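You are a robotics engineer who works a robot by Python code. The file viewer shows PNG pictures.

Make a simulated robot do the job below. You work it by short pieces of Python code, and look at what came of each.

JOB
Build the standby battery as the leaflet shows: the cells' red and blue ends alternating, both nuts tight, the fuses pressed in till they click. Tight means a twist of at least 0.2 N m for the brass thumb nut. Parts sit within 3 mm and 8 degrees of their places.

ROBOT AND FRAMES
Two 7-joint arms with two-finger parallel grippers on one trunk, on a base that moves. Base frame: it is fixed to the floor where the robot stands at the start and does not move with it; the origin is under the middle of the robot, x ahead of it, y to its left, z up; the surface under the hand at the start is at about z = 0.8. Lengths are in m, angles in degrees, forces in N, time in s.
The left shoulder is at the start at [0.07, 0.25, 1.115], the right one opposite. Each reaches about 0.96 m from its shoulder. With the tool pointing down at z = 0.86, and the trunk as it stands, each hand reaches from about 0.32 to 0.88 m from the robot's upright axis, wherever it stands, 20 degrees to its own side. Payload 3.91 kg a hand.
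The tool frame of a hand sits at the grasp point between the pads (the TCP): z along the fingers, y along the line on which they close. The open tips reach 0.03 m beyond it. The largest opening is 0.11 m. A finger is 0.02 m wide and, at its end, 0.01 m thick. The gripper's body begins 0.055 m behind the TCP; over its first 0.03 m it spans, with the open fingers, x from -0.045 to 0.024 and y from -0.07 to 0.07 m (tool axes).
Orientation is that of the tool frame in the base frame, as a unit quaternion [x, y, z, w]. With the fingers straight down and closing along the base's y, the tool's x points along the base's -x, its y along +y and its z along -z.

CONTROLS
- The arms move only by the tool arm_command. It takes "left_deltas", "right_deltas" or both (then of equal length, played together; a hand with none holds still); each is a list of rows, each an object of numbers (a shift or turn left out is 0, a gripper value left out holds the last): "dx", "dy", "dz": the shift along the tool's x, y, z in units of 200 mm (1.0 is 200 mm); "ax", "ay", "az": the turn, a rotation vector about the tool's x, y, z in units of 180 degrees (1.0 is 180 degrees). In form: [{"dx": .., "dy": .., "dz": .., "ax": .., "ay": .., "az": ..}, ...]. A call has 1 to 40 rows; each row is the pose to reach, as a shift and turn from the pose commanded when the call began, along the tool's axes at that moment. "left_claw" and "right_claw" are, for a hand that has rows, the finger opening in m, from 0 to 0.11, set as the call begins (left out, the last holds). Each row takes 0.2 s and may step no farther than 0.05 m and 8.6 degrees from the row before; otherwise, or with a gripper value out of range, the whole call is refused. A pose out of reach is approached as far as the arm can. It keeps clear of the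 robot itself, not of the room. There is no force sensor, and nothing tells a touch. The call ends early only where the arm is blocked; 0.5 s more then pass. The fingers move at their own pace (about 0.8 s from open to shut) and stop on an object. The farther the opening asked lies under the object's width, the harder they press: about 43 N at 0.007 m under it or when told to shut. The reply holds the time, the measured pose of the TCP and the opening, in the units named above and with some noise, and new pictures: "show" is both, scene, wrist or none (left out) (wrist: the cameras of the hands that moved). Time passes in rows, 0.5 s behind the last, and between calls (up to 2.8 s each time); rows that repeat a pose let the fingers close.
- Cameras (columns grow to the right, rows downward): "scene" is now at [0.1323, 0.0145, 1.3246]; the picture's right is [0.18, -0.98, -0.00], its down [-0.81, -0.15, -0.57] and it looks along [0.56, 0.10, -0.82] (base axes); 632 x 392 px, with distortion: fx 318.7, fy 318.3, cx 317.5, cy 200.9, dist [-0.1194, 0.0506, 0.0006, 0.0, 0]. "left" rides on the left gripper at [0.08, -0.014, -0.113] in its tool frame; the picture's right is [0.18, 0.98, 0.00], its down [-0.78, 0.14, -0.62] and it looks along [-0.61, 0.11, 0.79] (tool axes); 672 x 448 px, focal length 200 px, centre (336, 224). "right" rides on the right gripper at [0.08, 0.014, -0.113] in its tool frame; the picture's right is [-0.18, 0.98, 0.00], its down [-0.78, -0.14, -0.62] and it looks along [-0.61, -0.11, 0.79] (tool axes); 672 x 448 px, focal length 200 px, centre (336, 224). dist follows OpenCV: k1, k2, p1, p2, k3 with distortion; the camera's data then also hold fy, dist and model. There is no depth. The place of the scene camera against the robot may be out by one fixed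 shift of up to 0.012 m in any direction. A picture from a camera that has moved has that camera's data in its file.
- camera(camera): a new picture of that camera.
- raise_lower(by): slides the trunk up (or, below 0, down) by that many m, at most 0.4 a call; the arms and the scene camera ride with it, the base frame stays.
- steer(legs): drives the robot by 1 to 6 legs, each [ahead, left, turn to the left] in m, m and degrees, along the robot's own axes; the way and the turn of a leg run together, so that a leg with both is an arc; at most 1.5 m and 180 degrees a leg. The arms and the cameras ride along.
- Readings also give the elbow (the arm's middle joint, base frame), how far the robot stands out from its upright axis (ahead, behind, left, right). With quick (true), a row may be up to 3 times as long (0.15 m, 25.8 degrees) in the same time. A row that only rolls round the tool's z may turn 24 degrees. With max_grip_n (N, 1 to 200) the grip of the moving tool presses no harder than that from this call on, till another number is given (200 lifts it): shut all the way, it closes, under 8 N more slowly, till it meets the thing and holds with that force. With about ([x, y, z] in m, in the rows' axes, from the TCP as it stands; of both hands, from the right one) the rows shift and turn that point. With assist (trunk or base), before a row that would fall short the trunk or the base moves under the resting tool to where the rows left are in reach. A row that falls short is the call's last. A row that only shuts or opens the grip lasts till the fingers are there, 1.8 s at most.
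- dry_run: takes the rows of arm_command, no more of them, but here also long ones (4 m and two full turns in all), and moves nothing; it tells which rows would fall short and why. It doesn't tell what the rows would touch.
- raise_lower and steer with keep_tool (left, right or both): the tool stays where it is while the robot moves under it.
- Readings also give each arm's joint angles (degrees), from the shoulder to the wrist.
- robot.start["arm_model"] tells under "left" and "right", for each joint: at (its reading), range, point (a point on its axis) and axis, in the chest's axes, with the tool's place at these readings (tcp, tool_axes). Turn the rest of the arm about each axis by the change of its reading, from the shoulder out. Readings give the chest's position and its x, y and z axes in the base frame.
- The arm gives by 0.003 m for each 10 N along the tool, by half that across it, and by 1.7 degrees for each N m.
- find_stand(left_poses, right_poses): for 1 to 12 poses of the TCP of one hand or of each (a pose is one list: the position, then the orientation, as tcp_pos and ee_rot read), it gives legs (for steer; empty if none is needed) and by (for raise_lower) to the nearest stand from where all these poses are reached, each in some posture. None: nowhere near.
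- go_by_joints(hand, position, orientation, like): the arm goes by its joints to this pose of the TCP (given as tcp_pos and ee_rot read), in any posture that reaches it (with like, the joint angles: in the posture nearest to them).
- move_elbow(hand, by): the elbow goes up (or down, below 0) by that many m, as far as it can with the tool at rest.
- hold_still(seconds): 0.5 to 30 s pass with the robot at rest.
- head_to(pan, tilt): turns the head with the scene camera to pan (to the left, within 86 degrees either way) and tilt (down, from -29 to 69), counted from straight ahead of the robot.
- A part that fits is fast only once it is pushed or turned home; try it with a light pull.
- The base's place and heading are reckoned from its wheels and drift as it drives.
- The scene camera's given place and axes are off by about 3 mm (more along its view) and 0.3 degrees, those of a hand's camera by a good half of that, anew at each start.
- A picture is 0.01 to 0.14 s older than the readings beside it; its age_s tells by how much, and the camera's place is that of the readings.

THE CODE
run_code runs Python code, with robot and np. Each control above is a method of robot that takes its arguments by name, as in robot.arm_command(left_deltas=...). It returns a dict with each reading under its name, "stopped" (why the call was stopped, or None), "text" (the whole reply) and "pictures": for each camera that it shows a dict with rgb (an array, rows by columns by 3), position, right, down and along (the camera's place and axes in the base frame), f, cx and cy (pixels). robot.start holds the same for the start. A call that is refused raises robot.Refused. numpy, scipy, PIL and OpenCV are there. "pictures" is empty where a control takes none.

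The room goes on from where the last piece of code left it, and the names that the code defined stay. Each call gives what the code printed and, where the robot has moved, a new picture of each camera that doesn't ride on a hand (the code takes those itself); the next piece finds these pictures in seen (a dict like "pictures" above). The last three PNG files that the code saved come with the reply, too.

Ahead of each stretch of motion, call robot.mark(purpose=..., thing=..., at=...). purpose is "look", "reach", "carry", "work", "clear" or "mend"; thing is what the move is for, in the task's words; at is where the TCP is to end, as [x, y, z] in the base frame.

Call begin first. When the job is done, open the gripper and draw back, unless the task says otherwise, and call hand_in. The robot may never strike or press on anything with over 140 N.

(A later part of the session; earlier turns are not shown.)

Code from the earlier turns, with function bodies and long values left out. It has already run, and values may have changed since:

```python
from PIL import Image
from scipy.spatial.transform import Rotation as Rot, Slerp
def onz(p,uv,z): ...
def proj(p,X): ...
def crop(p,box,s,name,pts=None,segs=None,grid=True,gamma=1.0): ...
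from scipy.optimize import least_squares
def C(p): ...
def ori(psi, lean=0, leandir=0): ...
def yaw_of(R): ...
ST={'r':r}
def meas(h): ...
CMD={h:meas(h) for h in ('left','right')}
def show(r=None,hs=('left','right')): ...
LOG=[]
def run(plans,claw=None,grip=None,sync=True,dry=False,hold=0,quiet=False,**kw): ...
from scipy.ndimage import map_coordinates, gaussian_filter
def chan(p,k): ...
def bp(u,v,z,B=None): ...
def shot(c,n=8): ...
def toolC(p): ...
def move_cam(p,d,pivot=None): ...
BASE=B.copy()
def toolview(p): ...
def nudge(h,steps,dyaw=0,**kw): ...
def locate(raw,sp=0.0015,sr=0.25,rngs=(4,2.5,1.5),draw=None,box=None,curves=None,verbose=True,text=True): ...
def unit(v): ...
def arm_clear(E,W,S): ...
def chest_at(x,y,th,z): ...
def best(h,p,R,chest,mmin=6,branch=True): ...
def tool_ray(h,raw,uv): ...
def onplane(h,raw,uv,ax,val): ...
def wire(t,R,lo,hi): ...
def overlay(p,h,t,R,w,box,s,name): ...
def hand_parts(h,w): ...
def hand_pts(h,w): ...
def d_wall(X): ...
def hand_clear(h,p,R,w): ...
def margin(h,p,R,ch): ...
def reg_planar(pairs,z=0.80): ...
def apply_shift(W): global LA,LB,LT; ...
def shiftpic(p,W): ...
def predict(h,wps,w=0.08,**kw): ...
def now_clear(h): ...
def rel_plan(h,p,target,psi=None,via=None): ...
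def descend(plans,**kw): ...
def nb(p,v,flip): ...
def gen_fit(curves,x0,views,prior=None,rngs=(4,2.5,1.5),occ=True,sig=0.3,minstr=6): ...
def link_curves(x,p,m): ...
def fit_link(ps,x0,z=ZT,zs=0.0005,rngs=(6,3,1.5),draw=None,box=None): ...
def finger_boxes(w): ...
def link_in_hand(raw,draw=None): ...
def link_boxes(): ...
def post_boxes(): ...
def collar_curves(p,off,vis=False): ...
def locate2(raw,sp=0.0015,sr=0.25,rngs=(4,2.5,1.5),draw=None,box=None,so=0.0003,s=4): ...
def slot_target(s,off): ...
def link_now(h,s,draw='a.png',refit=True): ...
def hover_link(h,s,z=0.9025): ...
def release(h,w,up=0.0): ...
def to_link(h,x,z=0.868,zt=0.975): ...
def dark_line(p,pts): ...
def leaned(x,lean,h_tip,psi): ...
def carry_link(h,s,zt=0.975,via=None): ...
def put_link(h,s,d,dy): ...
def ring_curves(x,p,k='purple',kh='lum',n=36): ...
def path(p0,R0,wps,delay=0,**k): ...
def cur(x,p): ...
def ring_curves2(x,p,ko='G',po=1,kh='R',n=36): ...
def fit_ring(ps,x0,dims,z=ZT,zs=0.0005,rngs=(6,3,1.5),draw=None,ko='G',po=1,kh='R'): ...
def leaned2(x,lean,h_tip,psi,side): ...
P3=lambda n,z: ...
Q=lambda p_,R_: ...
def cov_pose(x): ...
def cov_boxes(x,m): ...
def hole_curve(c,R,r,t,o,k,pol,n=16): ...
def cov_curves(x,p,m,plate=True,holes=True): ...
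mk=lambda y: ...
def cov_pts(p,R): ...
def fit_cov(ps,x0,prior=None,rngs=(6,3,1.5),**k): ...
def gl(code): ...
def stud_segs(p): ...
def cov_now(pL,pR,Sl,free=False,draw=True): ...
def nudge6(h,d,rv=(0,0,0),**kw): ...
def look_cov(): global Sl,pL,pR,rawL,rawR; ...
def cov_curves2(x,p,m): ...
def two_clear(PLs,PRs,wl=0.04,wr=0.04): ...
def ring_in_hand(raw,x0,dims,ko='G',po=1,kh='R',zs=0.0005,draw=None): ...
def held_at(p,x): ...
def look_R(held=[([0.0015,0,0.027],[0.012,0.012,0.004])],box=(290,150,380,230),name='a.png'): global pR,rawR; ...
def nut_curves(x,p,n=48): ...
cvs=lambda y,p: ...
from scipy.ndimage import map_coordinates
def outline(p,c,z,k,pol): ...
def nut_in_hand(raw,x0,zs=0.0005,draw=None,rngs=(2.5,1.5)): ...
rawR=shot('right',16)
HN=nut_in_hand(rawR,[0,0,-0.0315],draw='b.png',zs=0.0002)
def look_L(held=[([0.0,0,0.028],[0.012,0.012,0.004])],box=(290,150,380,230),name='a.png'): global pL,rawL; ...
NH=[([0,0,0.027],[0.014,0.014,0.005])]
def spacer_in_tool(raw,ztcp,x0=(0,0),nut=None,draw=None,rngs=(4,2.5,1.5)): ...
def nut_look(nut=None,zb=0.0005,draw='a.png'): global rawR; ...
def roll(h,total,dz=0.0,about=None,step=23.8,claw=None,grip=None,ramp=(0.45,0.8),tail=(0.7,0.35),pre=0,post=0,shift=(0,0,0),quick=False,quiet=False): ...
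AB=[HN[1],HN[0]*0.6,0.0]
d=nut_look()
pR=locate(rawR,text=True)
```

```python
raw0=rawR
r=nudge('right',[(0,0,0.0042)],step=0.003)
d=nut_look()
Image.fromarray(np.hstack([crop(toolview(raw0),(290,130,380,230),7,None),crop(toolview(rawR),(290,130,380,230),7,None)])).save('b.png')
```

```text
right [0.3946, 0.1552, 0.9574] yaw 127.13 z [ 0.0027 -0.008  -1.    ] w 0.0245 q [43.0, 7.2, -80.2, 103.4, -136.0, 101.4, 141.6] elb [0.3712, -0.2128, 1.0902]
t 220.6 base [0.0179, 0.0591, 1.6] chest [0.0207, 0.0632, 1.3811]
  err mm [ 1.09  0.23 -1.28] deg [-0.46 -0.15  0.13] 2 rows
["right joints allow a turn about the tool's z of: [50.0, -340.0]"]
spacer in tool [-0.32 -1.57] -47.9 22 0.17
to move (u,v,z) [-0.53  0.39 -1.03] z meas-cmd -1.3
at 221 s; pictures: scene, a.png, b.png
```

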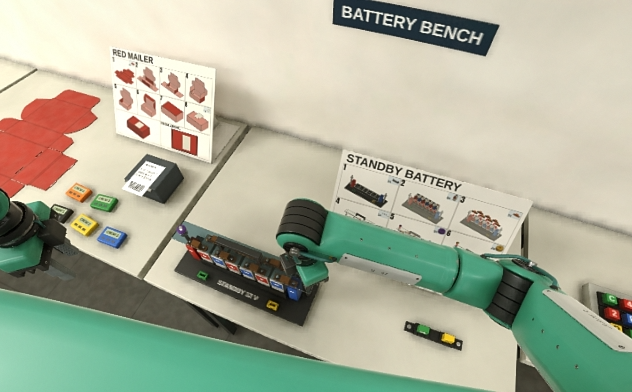

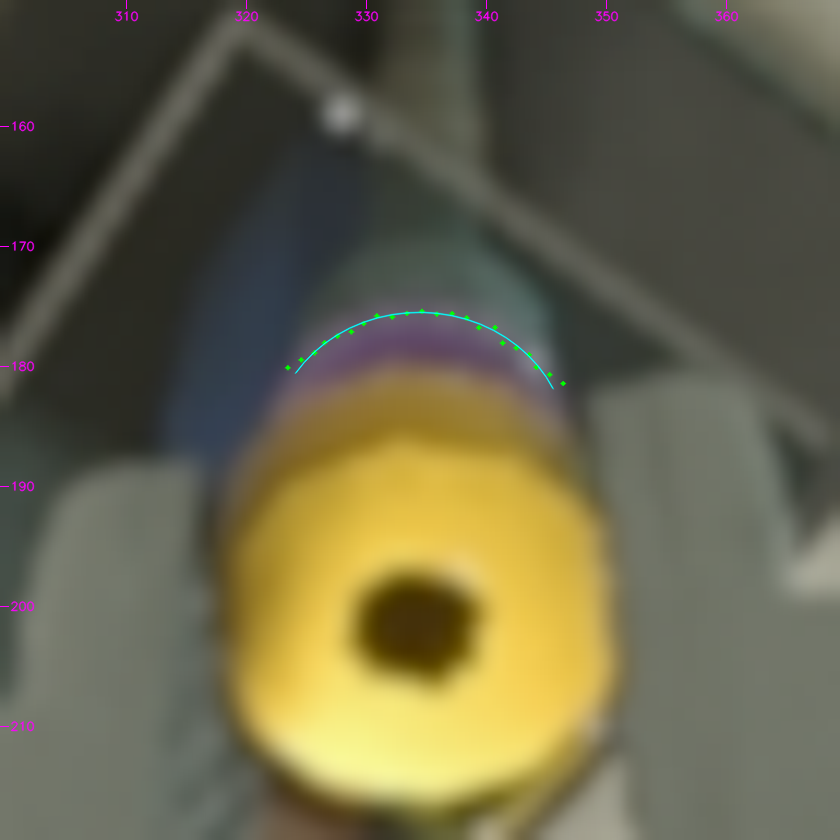

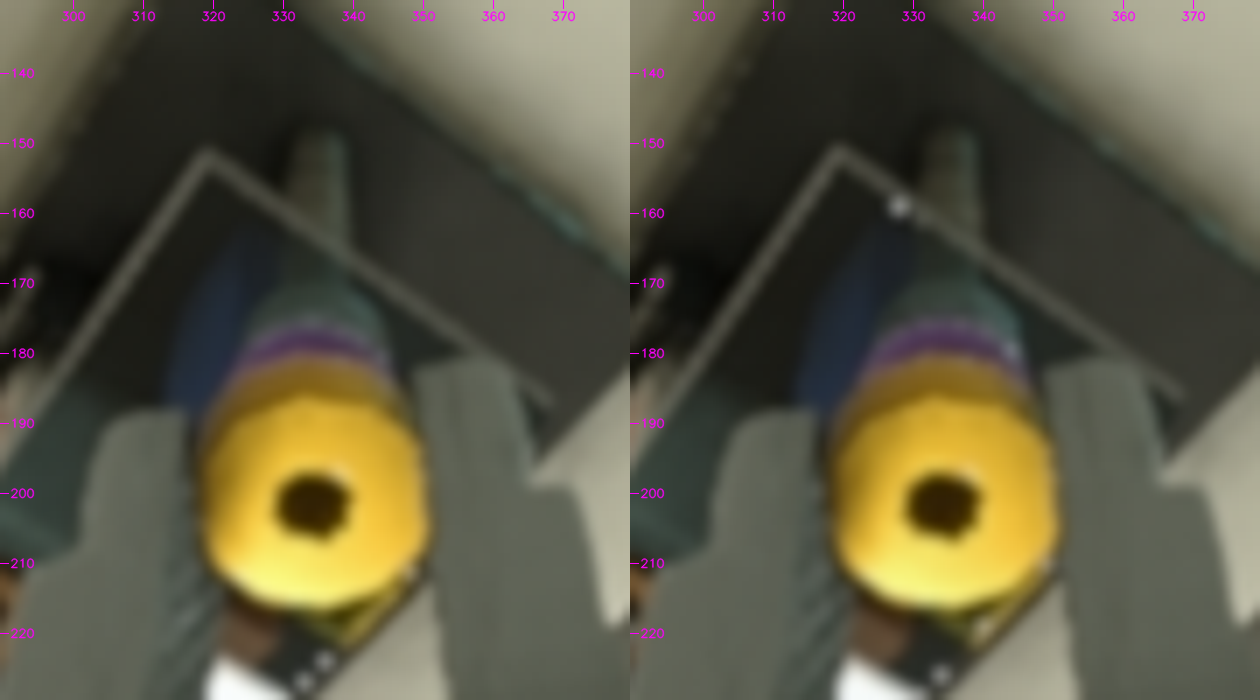

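```python
raw1=rawR
r=nudge('right',[(0,0,0.0025)],step=0.003)
d=nut_look()
Image.fromarray(np.hstack([crop(toolview(raw1),(290,130,380,230),7,None),crop(toolview(rawR),(290,130,380,230),7,None)])).save('b.png')
```

```text
right [0.3945, 0.1563, 0.9606] yaw 127.13 z [ 0.0054 -0.0071 -1.    ] w 0.0245 q [43.1, 7.3, -80.1, 103.7, -135.9, 101.6, 141.7] elb [0.37, -0.2098, 1.0934]
t 221.3 base [0.018, 0.0591, 1.6] chest [0.0206, 0.0632, 1.3813]
  err mm [ 0.99  1.33 -0.58] deg [-0.41 -0.31  0.13] 1 rows
["right joints allow a turn about the tool's z of: [50.0, -340.0]"]
spacer in tool [-0.48 -1.79] -51.1 25 0.15
to move (u,v,z) [-0.51  0.69 -4.23] z meas-cmd -0.6
at 221 s; pictures: scene, a.png, b.png
```

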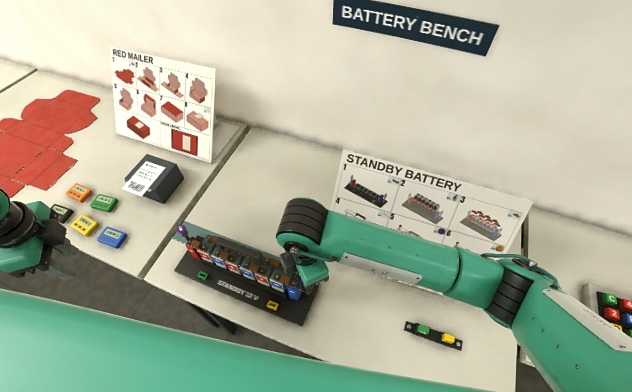

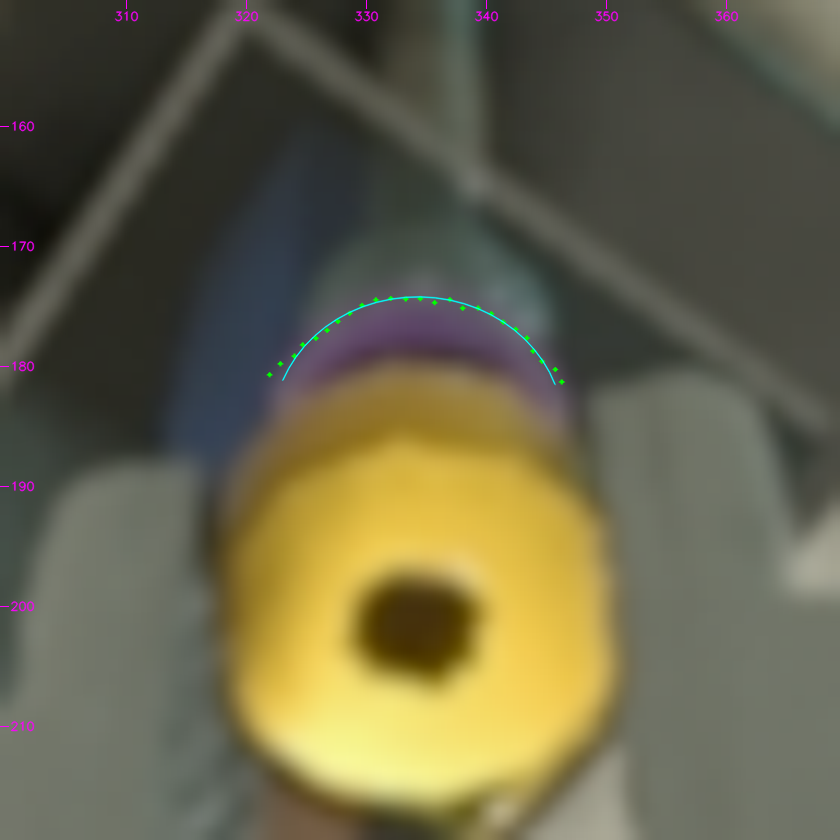

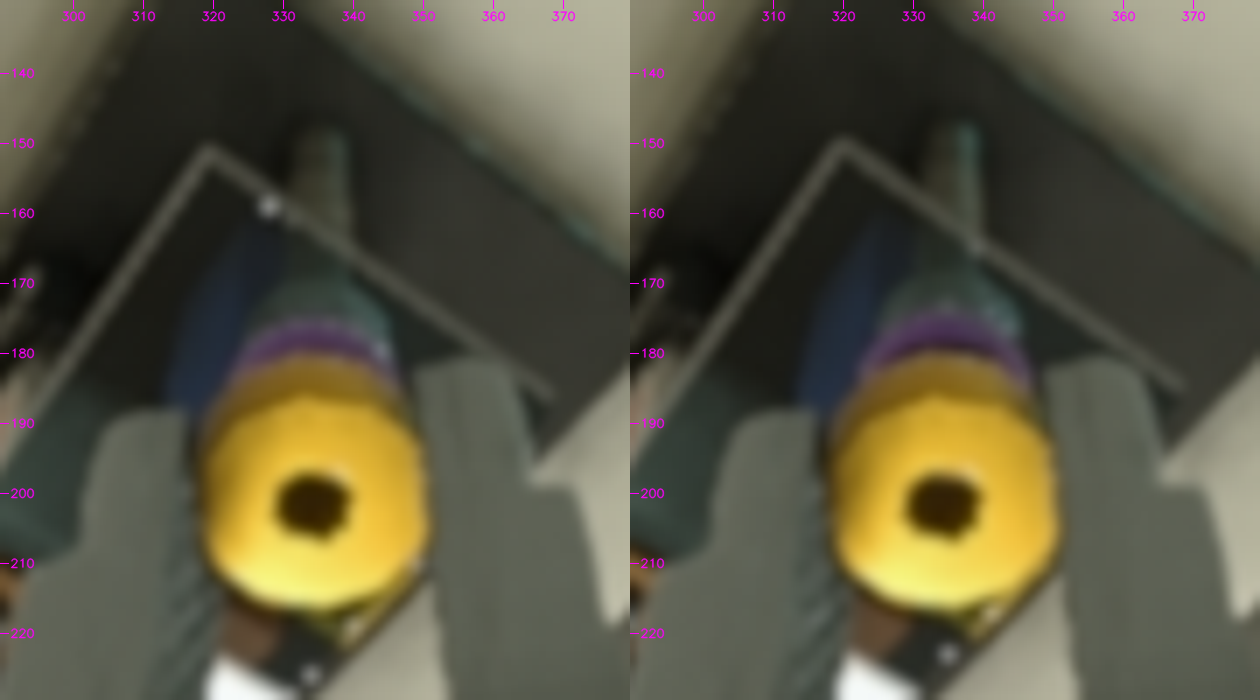

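```python
NP={'end1':raw0,'pull1':raw1,'pull2':rawR}
robot.mark(purpose='work',thing='brass thumb nut',at=[float(v) for v in bp(0,-0.168,0.955)])
r=nudge('right',[(-0.0005,0.0008,0)]);d=nut_look(draw=None);NP['side']=rawR
r=nudge('right',[(0,0,-0.0072)],step=0.0025);d=nut_look();NP['down2']=rawR
Image.fromarray(np.hstack([crop(toolview(NP[k]),(300,140,370,225),6,None,gamma=0.7) for k in ('end1','side','down2')])).save('b.png')
```

```text
right [0.3945, 0.1564, 0.9607] yaw 127.13 z [ 0.0054 -0.0071 -1.    ] w 0.0245 q [43.1, 7.2, -80.1, 103.8, -135.9, 101.7, 141.8] elb [0.3694, -0.2077, 1.0929]
t 221.8 base [0.0179, 0.059, 1.6] chest [0.0206, 0.0631, 1.3813]
  err mm [ 1.35  0.56 -0.48] deg [-0.41 -0.31  0.13] 1 rows
["right joints allow a turn about the tool's z of: [50.0, -340.0]"]
spacer in tool [-0.98 -1.16] -51.2 26 0.29
to move (u,v,z) [ 0.27  0.6  -4.32] z meas-cmd -0.5
right [0.3931, 0.1572, 0.954] yaw 127.18 z [ 0.0027 -0.008  -1.    ] w 0.0245 q [42.8, 7.1, -80.4, 103.0, -136.1, 101.0, 141.4] elb [0.368, -0.211, 1.093]
t 222.9 base [0.0179, 0.0591, 1.7] chest [0.0193, 0.0639, 1.3814]
  err mm [-0.05  1.36  0.02] deg [-0.46 -0.15  0.18] 5 rows
["right joints allow a turn about the tool's z of: [50.0, -340.0]"]
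spacer in tool [-0.42  0.47] -44.5 24 0.16
to move (u,v,z) [ 0.99 -0.94  2.39] z meas-cmd 0.0
at 223 s; pictures: scene, a.png, b.png
```

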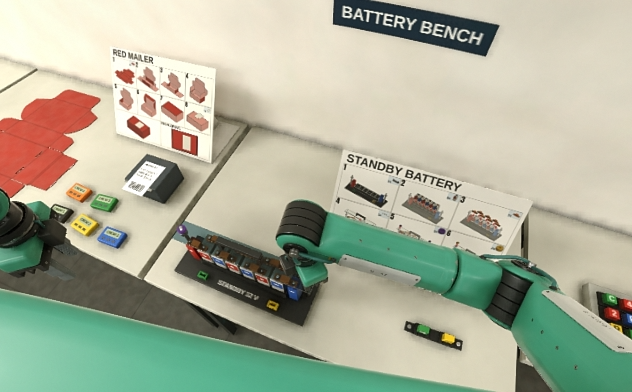

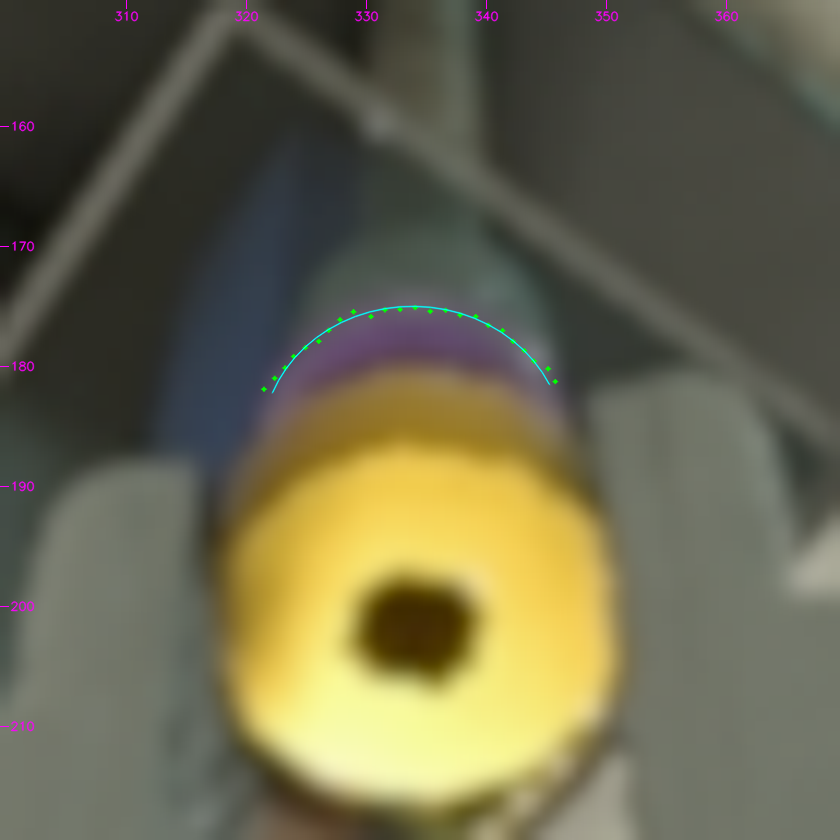

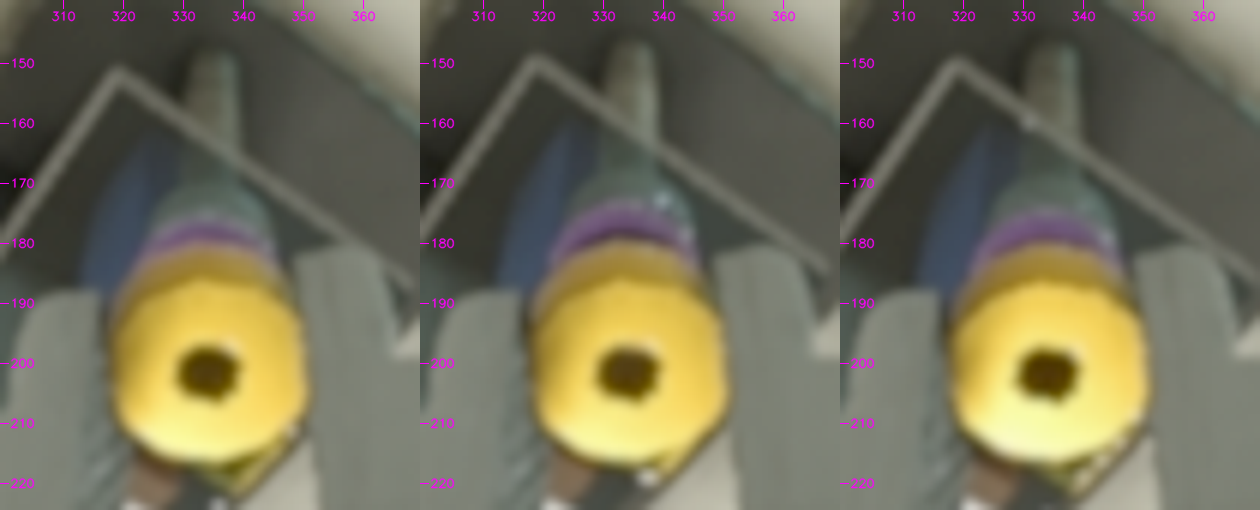

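```python
r=nudge('right',[(0,0,-0.003)],step=0.0025);d=nut_look();NP['down3']=rawR
Image.fromarray(np.hstack([crop(toolview(NP[k]),(300,140,370,225),6,None,gamma=0.7) for k in ('end1','down2','down3')])).save('b.png')
```

```text
right [0.393, 0.1572, 0.954] yaw 127.18 z [ 0.0054 -0.0027 -1.    ] w 0.0244 q [42.7, 7.2, -80.4, 102.9, -136.2, 100.8, 141.3] elb [0.368, -0.211, 1.093]
t 223.4 base [0.0179, 0.0591, 1.6] chest [0.0179, 0.0634, 1.3816]
  err mm [-0.15  1.36  3.02] deg [-0.15 -0.31  0.18] 2 rows
["right joints allow a turn about the tool's z of: [50.0, -340.0]"]
spacer in tool [-0.65  0.36] -44.5 24 0.11
to move (u,v,z) [ 1.08 -0.67  2.39] z meas-cmd 3.0
at 223 s; pictures: scene, a.png, b.png
```

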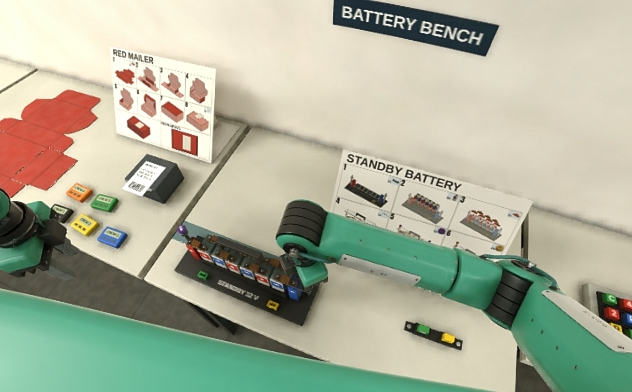

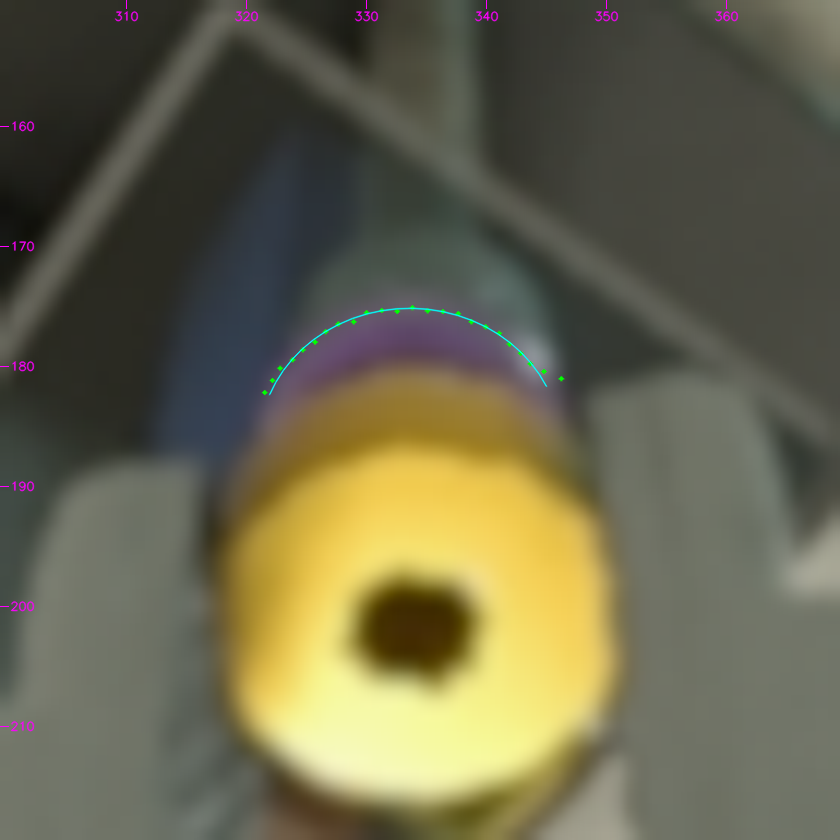

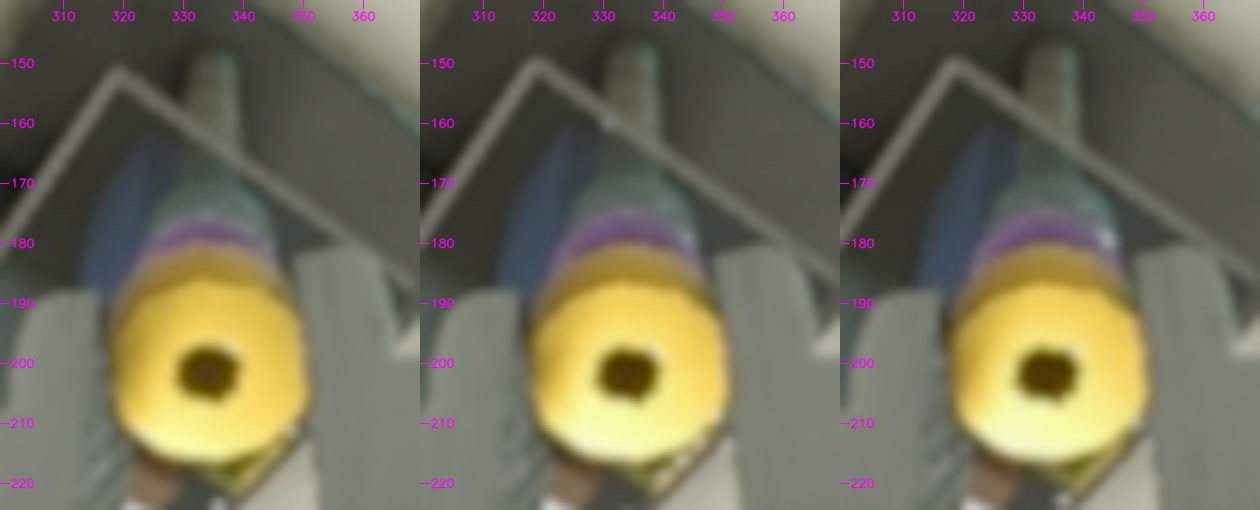

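```python
r=roll('right',42,about=AB,dz=-0.001);d=nut_look(draw=None);NP['s0']=rawR
r=roll('right',-360,about=AB,claw=0.040,pre=2,dz=-0.001)
rawR=shot('right',16);NP['open1']=rawR
xn=nut_in_hand(rawR,[0,0,-0.030],draw='a.png',zs=1e-5,rngs=(4,2.5,1.5))
crop(toolview(rawR),(270,110,400,250),7,'b.png',gamma=0.8)
```

```text
right [0.3936, 0.1572, 0.9542] yaw 84.89 z [ 0.0058  0.0026 -1.    ] w 0.0244 q [31.0, 4.1, -68.5, 103.1, -148.4, 108.4, 172.9] elb [0.3066, -0.1932, 1.0436]
t 224.6 base [0.018, 0.0591, 1.6] chest [0.0193, 0.0649, 1.3812]
  err mm [1.04 1.35 2.22] deg [ 0.15 -0.33 -0.11] 4 rows None
["right joints allow a turn about the tool's z of: [10.0, -360.0]"]
spacer in tool [0.17 0.25] -44.7 24 0.16
to move (u,v,z) [-0.42 -1.02  2.17] z meas-cmd 2.2
right [0.3939, 0.1569, 0.9526] yaw 84.89 z [ 0.0042 -0.0016 -1.    ] w 0.0406 q [84.0, -1.2, -122.2, 103.2, -105.2, 60.8, -153.1] elb [0.4886, -0.1531, 1.3289]
t 229.0 base [0.0179, 0.059, 1.6] chest [0.0206, 0.0648, 1.3819]
  err mm [ 1.34  1.05 -0.38] deg [-0.09 -0.24 -0.11] 19 rows None
["right joints allow a turn about the tool's z of: [360.0, -20.0]"]
nut in hand [ -1.77  -2.73 -30.  ] 60 0.79
at 229 s; pictures: scene, a.png, b.png
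```

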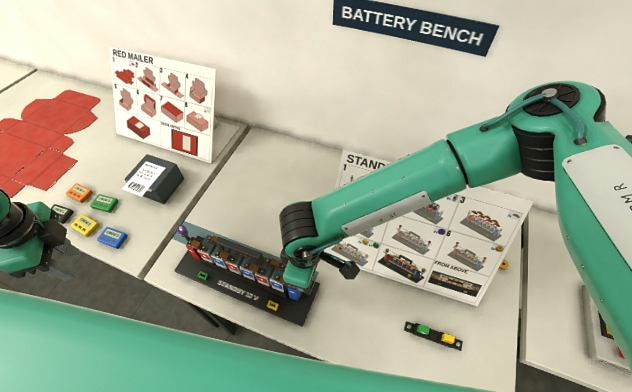

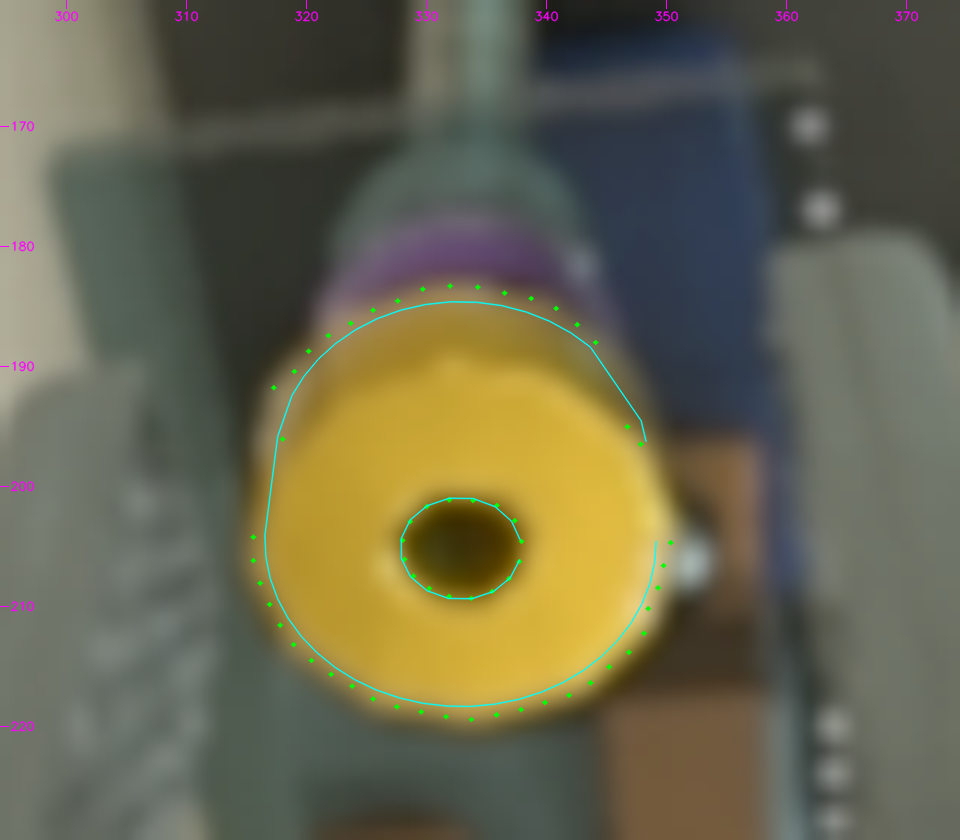

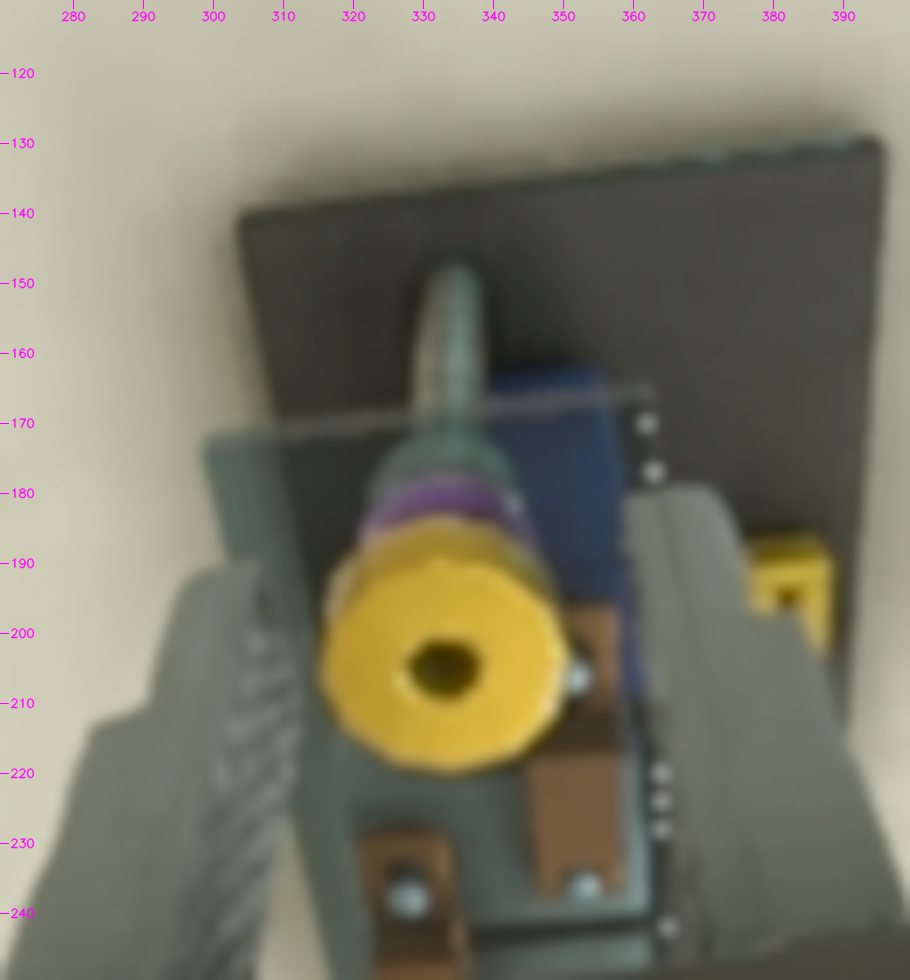

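```python
def hole_px(raw,guess=(334,203)):
    a=chan(raw,'R');y0,x0=int(guess[1])-9,int(guess[0])-9
    for k in range(3):
        sub=a[y0:y0+19,x0:x0+19];lo=np.percentile(sub,6);hi=np.percentile(sub,60);w=np.clip((hi*0.7+lo*0.3-sub)/(0.4*(hi-lo)),0,1)
        Y,X=np.mgrid[:19,:19];w*=np.hypot(X-9,Y-9)<8;c=np.array([x0+(w*X).sum()/w.sum(),y0+(w*Y).sum()/w.sum()]);x0,y0=int(round(c[0]))-9,int(round(c[1]))-9
    return c
def nut_xy(raw,z):
    tv=toolview(raw);X=onz(tv,hole_px(raw),z+0.010);X[2]=z;return X
xn=nut_xy(rawR,-0.030);print(xn)
pc,Rc_=CMD['right'];sh=Rc_.apply([0.75*xn[1],0.75*xn[0],0])
r=run({'right':[(pc+sh,Rc_)]},claw={'right':0.0},grip=14,sync=False,hold=3)
rawR=shot('right',16);NP['g1']=rawR;HN1=nut_xy(rawR,-0.030);print(HN1);nut_look(nut=HN1,draw=None)
AB=[HN1[1]*0.8,0,0]
r=roll('right',165,about=AB,dz=0.003);d=nut_look(nut=HN1);NP['s1a']=rawR;print(hole_px(rawR))
```

```text
[-0.0016 -0.0025 -0.03  ]
right [0.3934, 0.1581, 0.9528] yaw 84.89 z [ 0.007  -0.0017 -1.    ] w 0.0247 q [84.0, -1.6, -122.0, 102.7, -104.9, 61.0, -153.3] elb [0.4897, -0.1474, 1.3314]
t 230.3 base [0.0179, 0.059, 1.6] chest [0.0207, 0.0647, 1.3819]
  err mm [-0.55  0.46 -0.18] deg [-0.1  -0.4  -0.11] 4 rows
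["right joints allow a turn about the tool's z of: [360.0, -20.0]"]
[-0.0002  0.0003 -0.03  ]
spacer in tool [0.28 1.3 ] -43.3 23 0.2
to move (u,v,z) [-0.34 -1.04  2.2 ] z meas-cmd -0.2
right [0.3945, 0.1554, 0.9517] yaw -80.59 z [ 0.0025 -0.0126 -0.9999] w 0.0247 q [66.1, 6.1, -104.2, 102.3, -117.2, 80.7, 3.8] elb [0.4577, -0.202, 1.2136]
t 232.5 base [0.0179, 0.059, 1.6] chest [0.02, 0.062, 1.3819]
  err mm [ 0.53 -1.72  1.72] deg [-0.72 -0.14 -0.59] 9 rows None
["right joints allow a turn about the tool's z of: [200.0, -180.0]"]
spacer in tool [-0.05  1.98] -42.2 24 0.14
to move (u,v,z) [-0.34  1.47  3.28] z meas-cmd 1.7
[332.6227 202.6791]
at 232 s; pictures: scene, a.png
```

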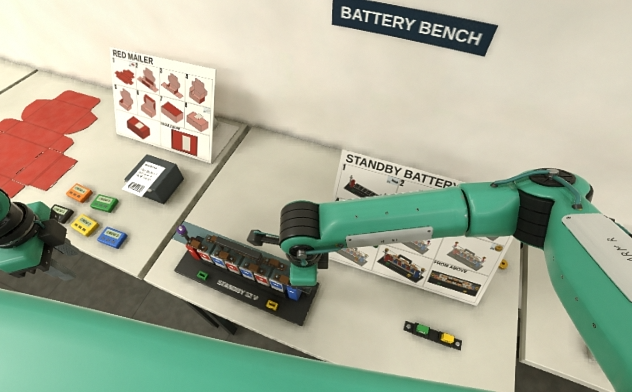

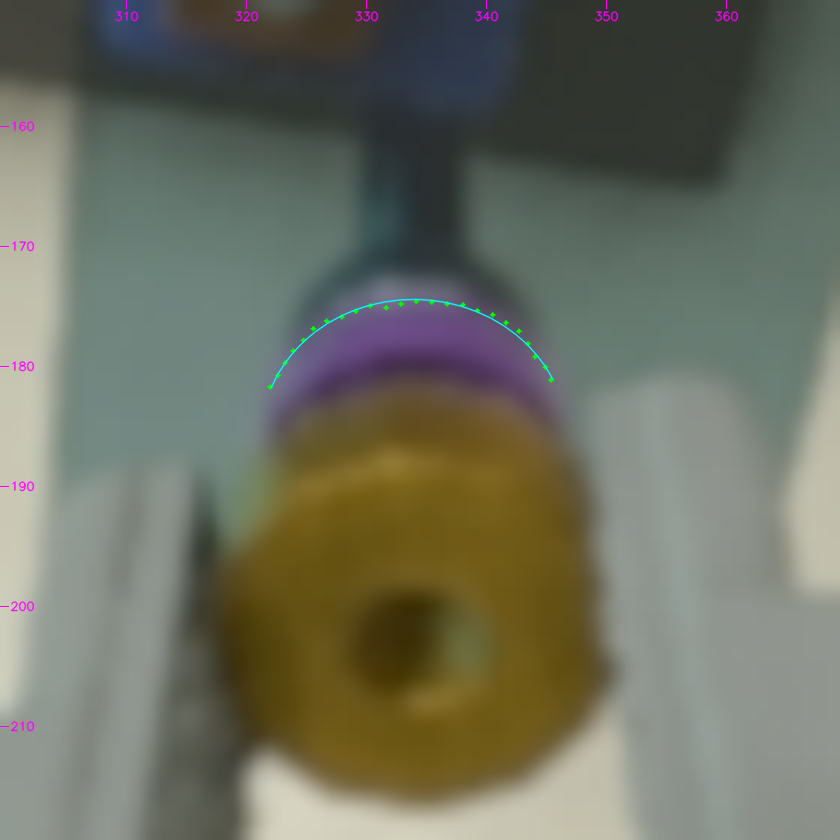

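```python
r=roll('right',153,about=AB,dz=0.001);d=nut_look(nut=HN1);NP['s1b']=rawR;print(hole_px(rawR),hole_px(NP['down3']),hole_px(NP['g1']))
Image.fromarray(np.hstack([crop(toolview(NP[k]),(300,140,370,225),6,None,gamma=0.7) for k in ('down3','g1','s1b')])).save('b.png')
```

```text
right [0.3933, 0.1563, 0.9516] yaw 126.87 z [ 0.0054 -0.0072 -1.    ] w 0.0247 q [43.5, 7.3, -81.5, 102.5, -135.6, 99.8, 142.2] elb [0.3707, -0.2127, 1.0953]
t 234.6 base [0.018, 0.0591, 1.6] chest [0.0185, 0.0627, 1.381]
  err mm [-0.46 -1.29  2.62] deg [-0.41 -0.31 -0.13] 9 rows None
["right joints allow a turn about the tool's z of: [50.0, -340.0]"]
spacer in tool [-0.42 -0.88] -42.1 7 0.15
to move (u,v,z) [-0.66  0.91  3.39] z meas-cmd 2.6
[334.4171 204.3195] [334.0966 201.9612] [334.1085 201.702 ]
at 235 s; pictures: scene, a.png, b.png
```

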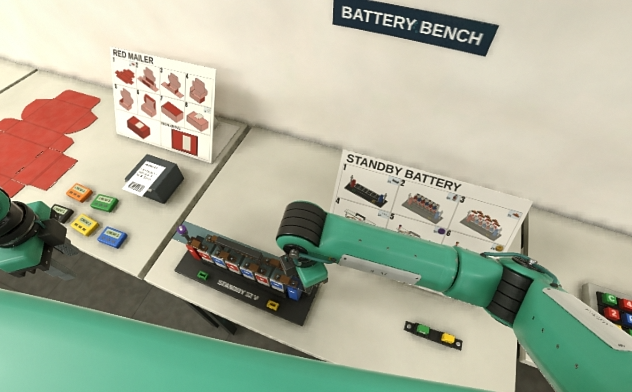

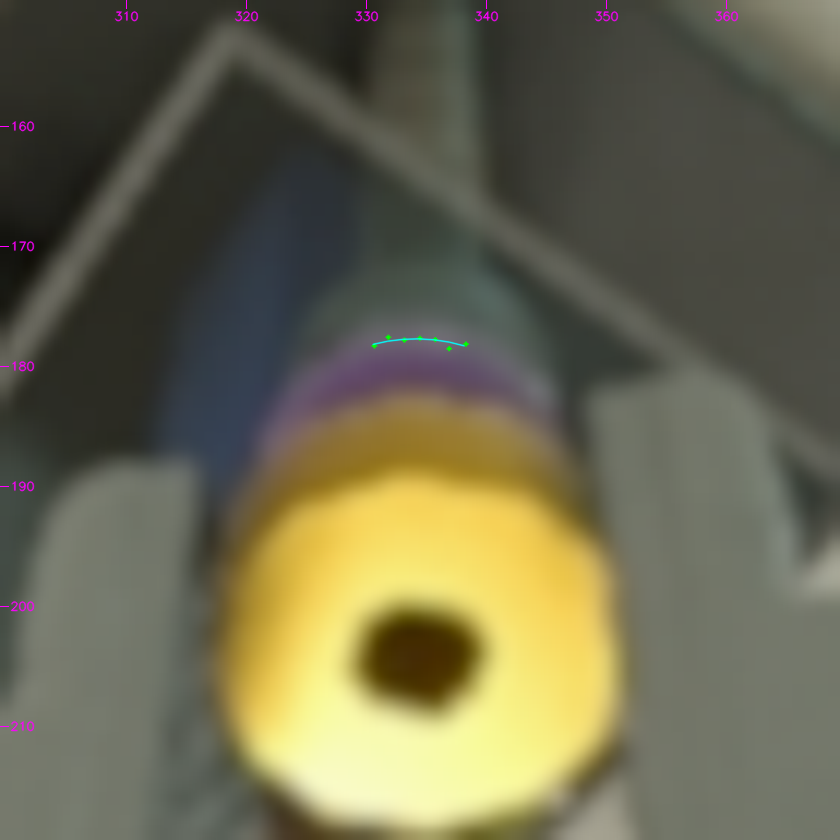

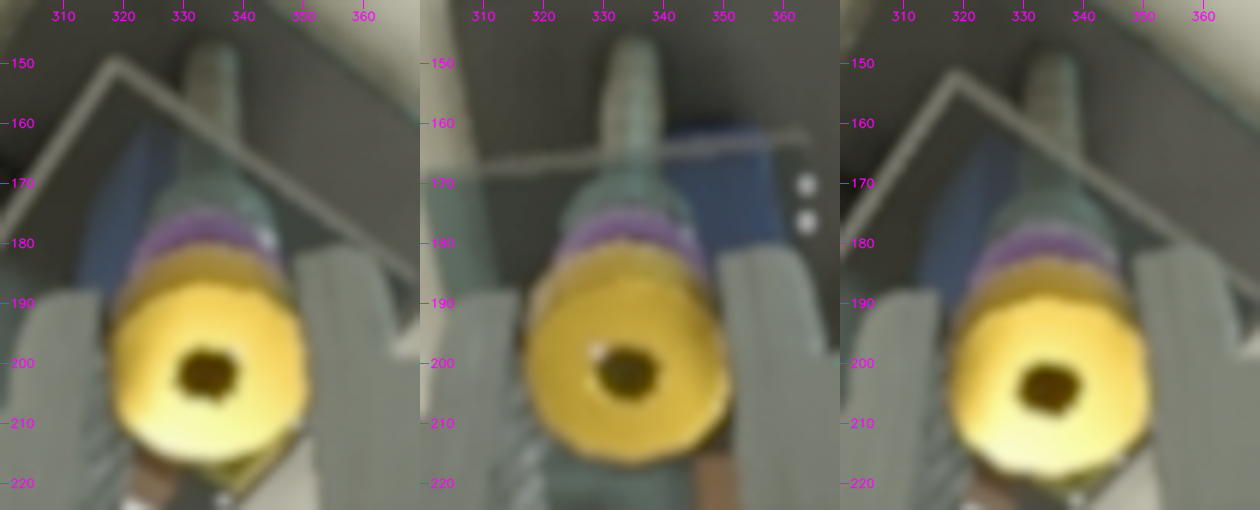

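```python
def patch_shift(A,B,c,hw=(6,6),g=(0,0),k='lum',mask=None):
    a=gaussian_filter(chan(A,k),0.6);b=gaussian_filter(chan(B,k),0.6)
    Y,X=np.mgrid[-hw[1]:hw[1]+1,-hw[0]:hw[0]+1].astype(float);m=np.ones(X.shape,bool) if mask is None else mask(X,Y)
    X=X[m]+c[0];Y=Y[m]+c[1];ta=map_coordinates(a,[Y,X],order=3)
    f=lambda x:map_coordinates(b,[Y+x[1],X+x[0]],order=3)*x[2]+x[3]-ta
    s=least_squares(f,[g[0],g[1],1,0],loss='soft_l1',f_scale=3);return s.x[:2],np.std(s.fun)/np.std(ta)
A,B=NP['down3'],NP['s1b']
crop(toolview(A),(200,60,480,250),4,'a.png',gamma=0.7)
for nm,c,hw,k in (('hole',(334,202),(7,7),'R'),('nut far edge',(334,216),(10,3),'R'),('nut top near edge',(334,186.5),(9,3),'R'),('spacer',(334,174),(9,3),'purple'),('cover corner',(318,152),(7,6),'lum'),('foot',(335,148),(7,5),'lum'),('plate corner',(318,121),(8,8),'lum'),('plate corner2',(384,173),(6,6),'lum'),('post',(286,218),(5,5),'lum')):
    print(nm,patch_shift(A,B,c,hw,(0,2),k))
```

```text
hole (array([0.3106, 2.3456]), 0.043175181351556985)
nut far edge (array([0.0136, 2.4994]), 0.14119748417518377)
nut top near edge (array([-0.0386,  2.2499]), 0.08460272948949647)
spacer (array([0.1028, 2.6091]), 0.06599810127228303)
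cover corner (array([0.0572, 2.3494]), 0.06693103139265373)
foot (array([-0.0677,  2.0072]), 0.10043684849988493)
plate corner (array([-0.1664,  1.3984]), 0.03986173443205462)
plate corner2 (array([0.3732, 1.91  ]), 0.07886688921210856)
post (array([-0.7232,  2.3108]), 0.16678558490812426)
at 235 s; pictures: a.png
```

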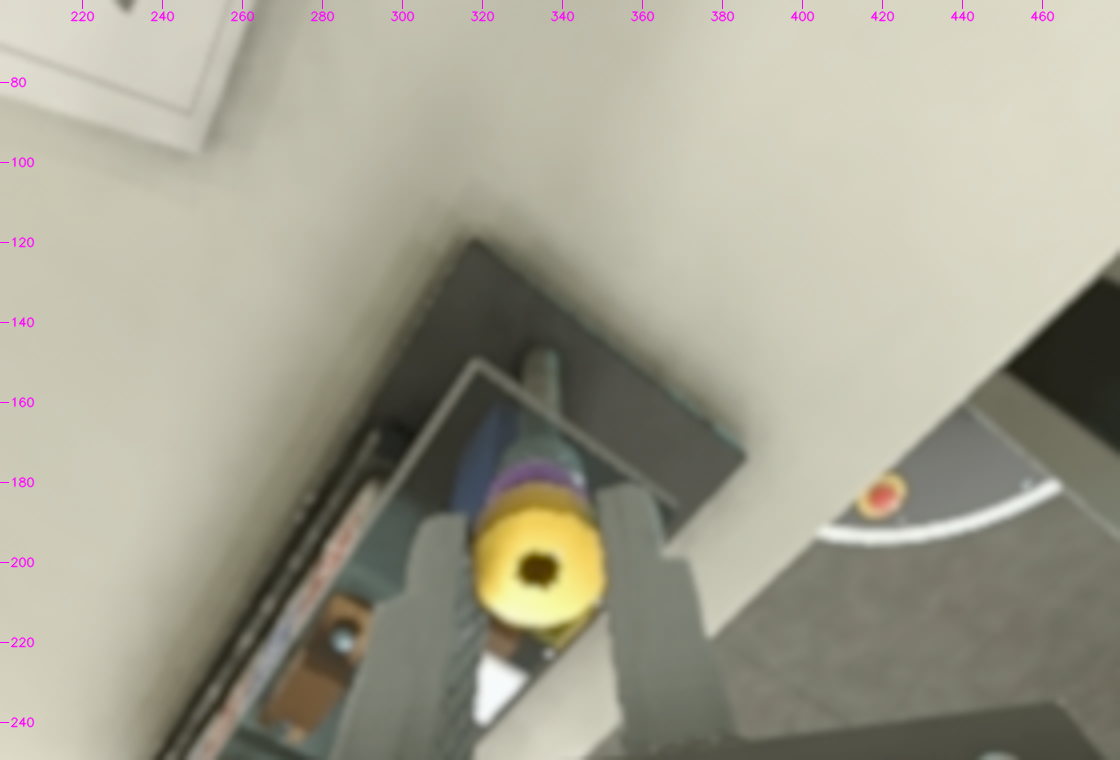

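```python
def nut_drop(A,B,feats,zn=0.932,g=(0,2),hole=None):
    pA=C(A);obs=[]
    for c,z,hw,k in feats:
        s,q=patch_shift(A,B,c,hw,g,k);obs.append((onz(pA,np.array(c,float),z),np.array(c)+s))
    f=lambda d:np.ravel([(proj(move_cam(pA,d),X)-uv)/0.08 for X,uv in obs])
    s=least_squares(f,np.zeros(6),loss='soft_l1',x_scale=1e-3);pB=move_cam(pA,s.x);print('cam',np.round(s.x[:3]*1000,2),np.round(np.degrees(s.x[3:]),2),np.round(s.fun*0.08,2))
    c=hole_px(A) if hole is None else hole;sh,q=patch_shift(A,B,c,(7,7),g,'R');X=onz(pA,c,zn)
    dz=least_squares(lambda z:proj(pB,X+[0,0,z[0]])-(c+sh),[0.],x_scale=1e-3);print('nut dz mm',round(dz.x[0]*1000,2),dz.fun)
feats=[((334,174),0.908,(9,3),'purple'),((318,152),0.909,(7,6),'lum'),((335,148),0.8116,(7,5),'lum'),((318,121),0.8116,(8,8),'lum'),((384,173),0.8116,(6,6),'lum'),((286,218),0.896,(5,5),'lum'),((248,94),0.803,(9,9),'lum'),((420,183),0.3,(7,7),'red'),((272,238),0.89,(6,6),'orange')]
nut_drop(A,B,feats)
nut_drop(NP['end1'],NP['down3'],[((c[0],c[1]+1.5),z,hw,k) for c,z,hw,k in feats],g=(0,-1.5))
```

```text
cam [ 0.36  0.01 -3.49] [-0.18 -0.07  0.16] [-0.02 -0.03 -0.15 -0.    0.1  -0.26  0.1   0.15  0.01  0.09  0.01  0.3  -0.14 -0.02 -0.05  0.02  0.26 -0.29]
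nut dz mm -1.21 [-0.2521 -0.0021]
cam [-0.84  1.79 -2.77] [ 0.08  0.11 -0.06] [ 0.04 -0.02  0.02 -0.01 -0.04  0.26  0.01  0.02  0.09 -0.18 -0.13  0.05  0.02  0.03 -0.   -0.04 -0.07 -0.1 ]
nut dz mm 1.61 [0.0668 0.0005]
at 235 s; pictures: none, as the robot has not moved
```

```python
r=roll('right',30,dz=-0.001,quiet=True);NP['e1']=shot('right',16);print(meas('right')[0],yaw_of(meas('right')[1]),ST['r']['right_joint angles'])
def state(h='right'):
    p,R=meas(h);return 'p %s err %s rot %s w %.4f q7 %.1f'%(np.round(p,4),np.round((p-CMD[h][0])*1000,1),np.round(np.degrees((R*CMD[h][1].inv()).as_rotvec()),2),ST['r'][h+'_width'],ST['r'][h+'_joint angles'][6])
def regrip(name,zn=-0.029,back=360,dz=0.0,grip=14,gain=0.7):
    global rawR
    roll('right',-back,claw=0.038,pre=2,dz=dz,quiet=True);print('open ',state())
    rawR=shot('right',16);NP['o'+name]=rawR;xn=nut_xy(rawR,zn);print('  nut in tool',np.round(xn*1000,1))
    pc,Rc_=CMD['right'];sh=Rc_.apply([gain*xn[1],gain*xn[0],0]) if np.hypot(*xn[:2])>0.001 else np.zeros(3)
    run({'right':[(pc+sh,Rc_)]},claw={'right':0.0},grip=grip,sync=False,quiet=True);print('shut ',state())
    rawR=shot('right',16);NP['g'+name]=rawR;print('  hole',hole_px(rawR))
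def stroke(name,ang=360,pitch=0.00125):
    global rawR
    r=roll('right',ang,dz=pitch*ang/360,quiet=True);print('turn ',state(),r['stopped'])
    rawR=shot('right',16);NP['e'+name]=rawR;print('  hole',hole_px(rawR))
regrip('2');stroke('2')
Image.fromarray(np.hstack([crop(toolview(NP[k]),(300,140,370,225),6,None,gamma=0.7) for k in ('e1','g2','e2')])).save('b.png')
crop(toolview(NP['e2']),(200,60,480,250),4,'a.png',gamma=0.7)
```

```text
[0.3937 0.1565 0.9514] 96.48630805313104 [37.4, 6.0, -75.3, 102.4, -141.5, 104.2, 167.4]
open  p [0.3966 0.159  0.9513] err [2.8 1.4 1.3] rot [ 0.03 -0.49  0.22] w 0.0378 q7 -164.9
  nut in tool [  1.2  -0.7 -29. ]
["right joints allow a turn about the tool's z of: [360.0, -10.0]"]
shut  p [0.3939 0.1577 0.9498] err [ 1.  -0.3 -0.2] rot [-0.24 -0.1  -0.19] w 0.0244 q7 -164.8
  hole [333.9723 202.6767]
turn  p [0.3938 0.1563 0.948 ] err [ 0.9 -1.7 -0.7] rot [-0.31 -0.18 -0.51] w 0.0244 q7 167.8 None
  hole [334.3009 204.1379]
at 245 s; pictures: scene, b.png, a.png
```

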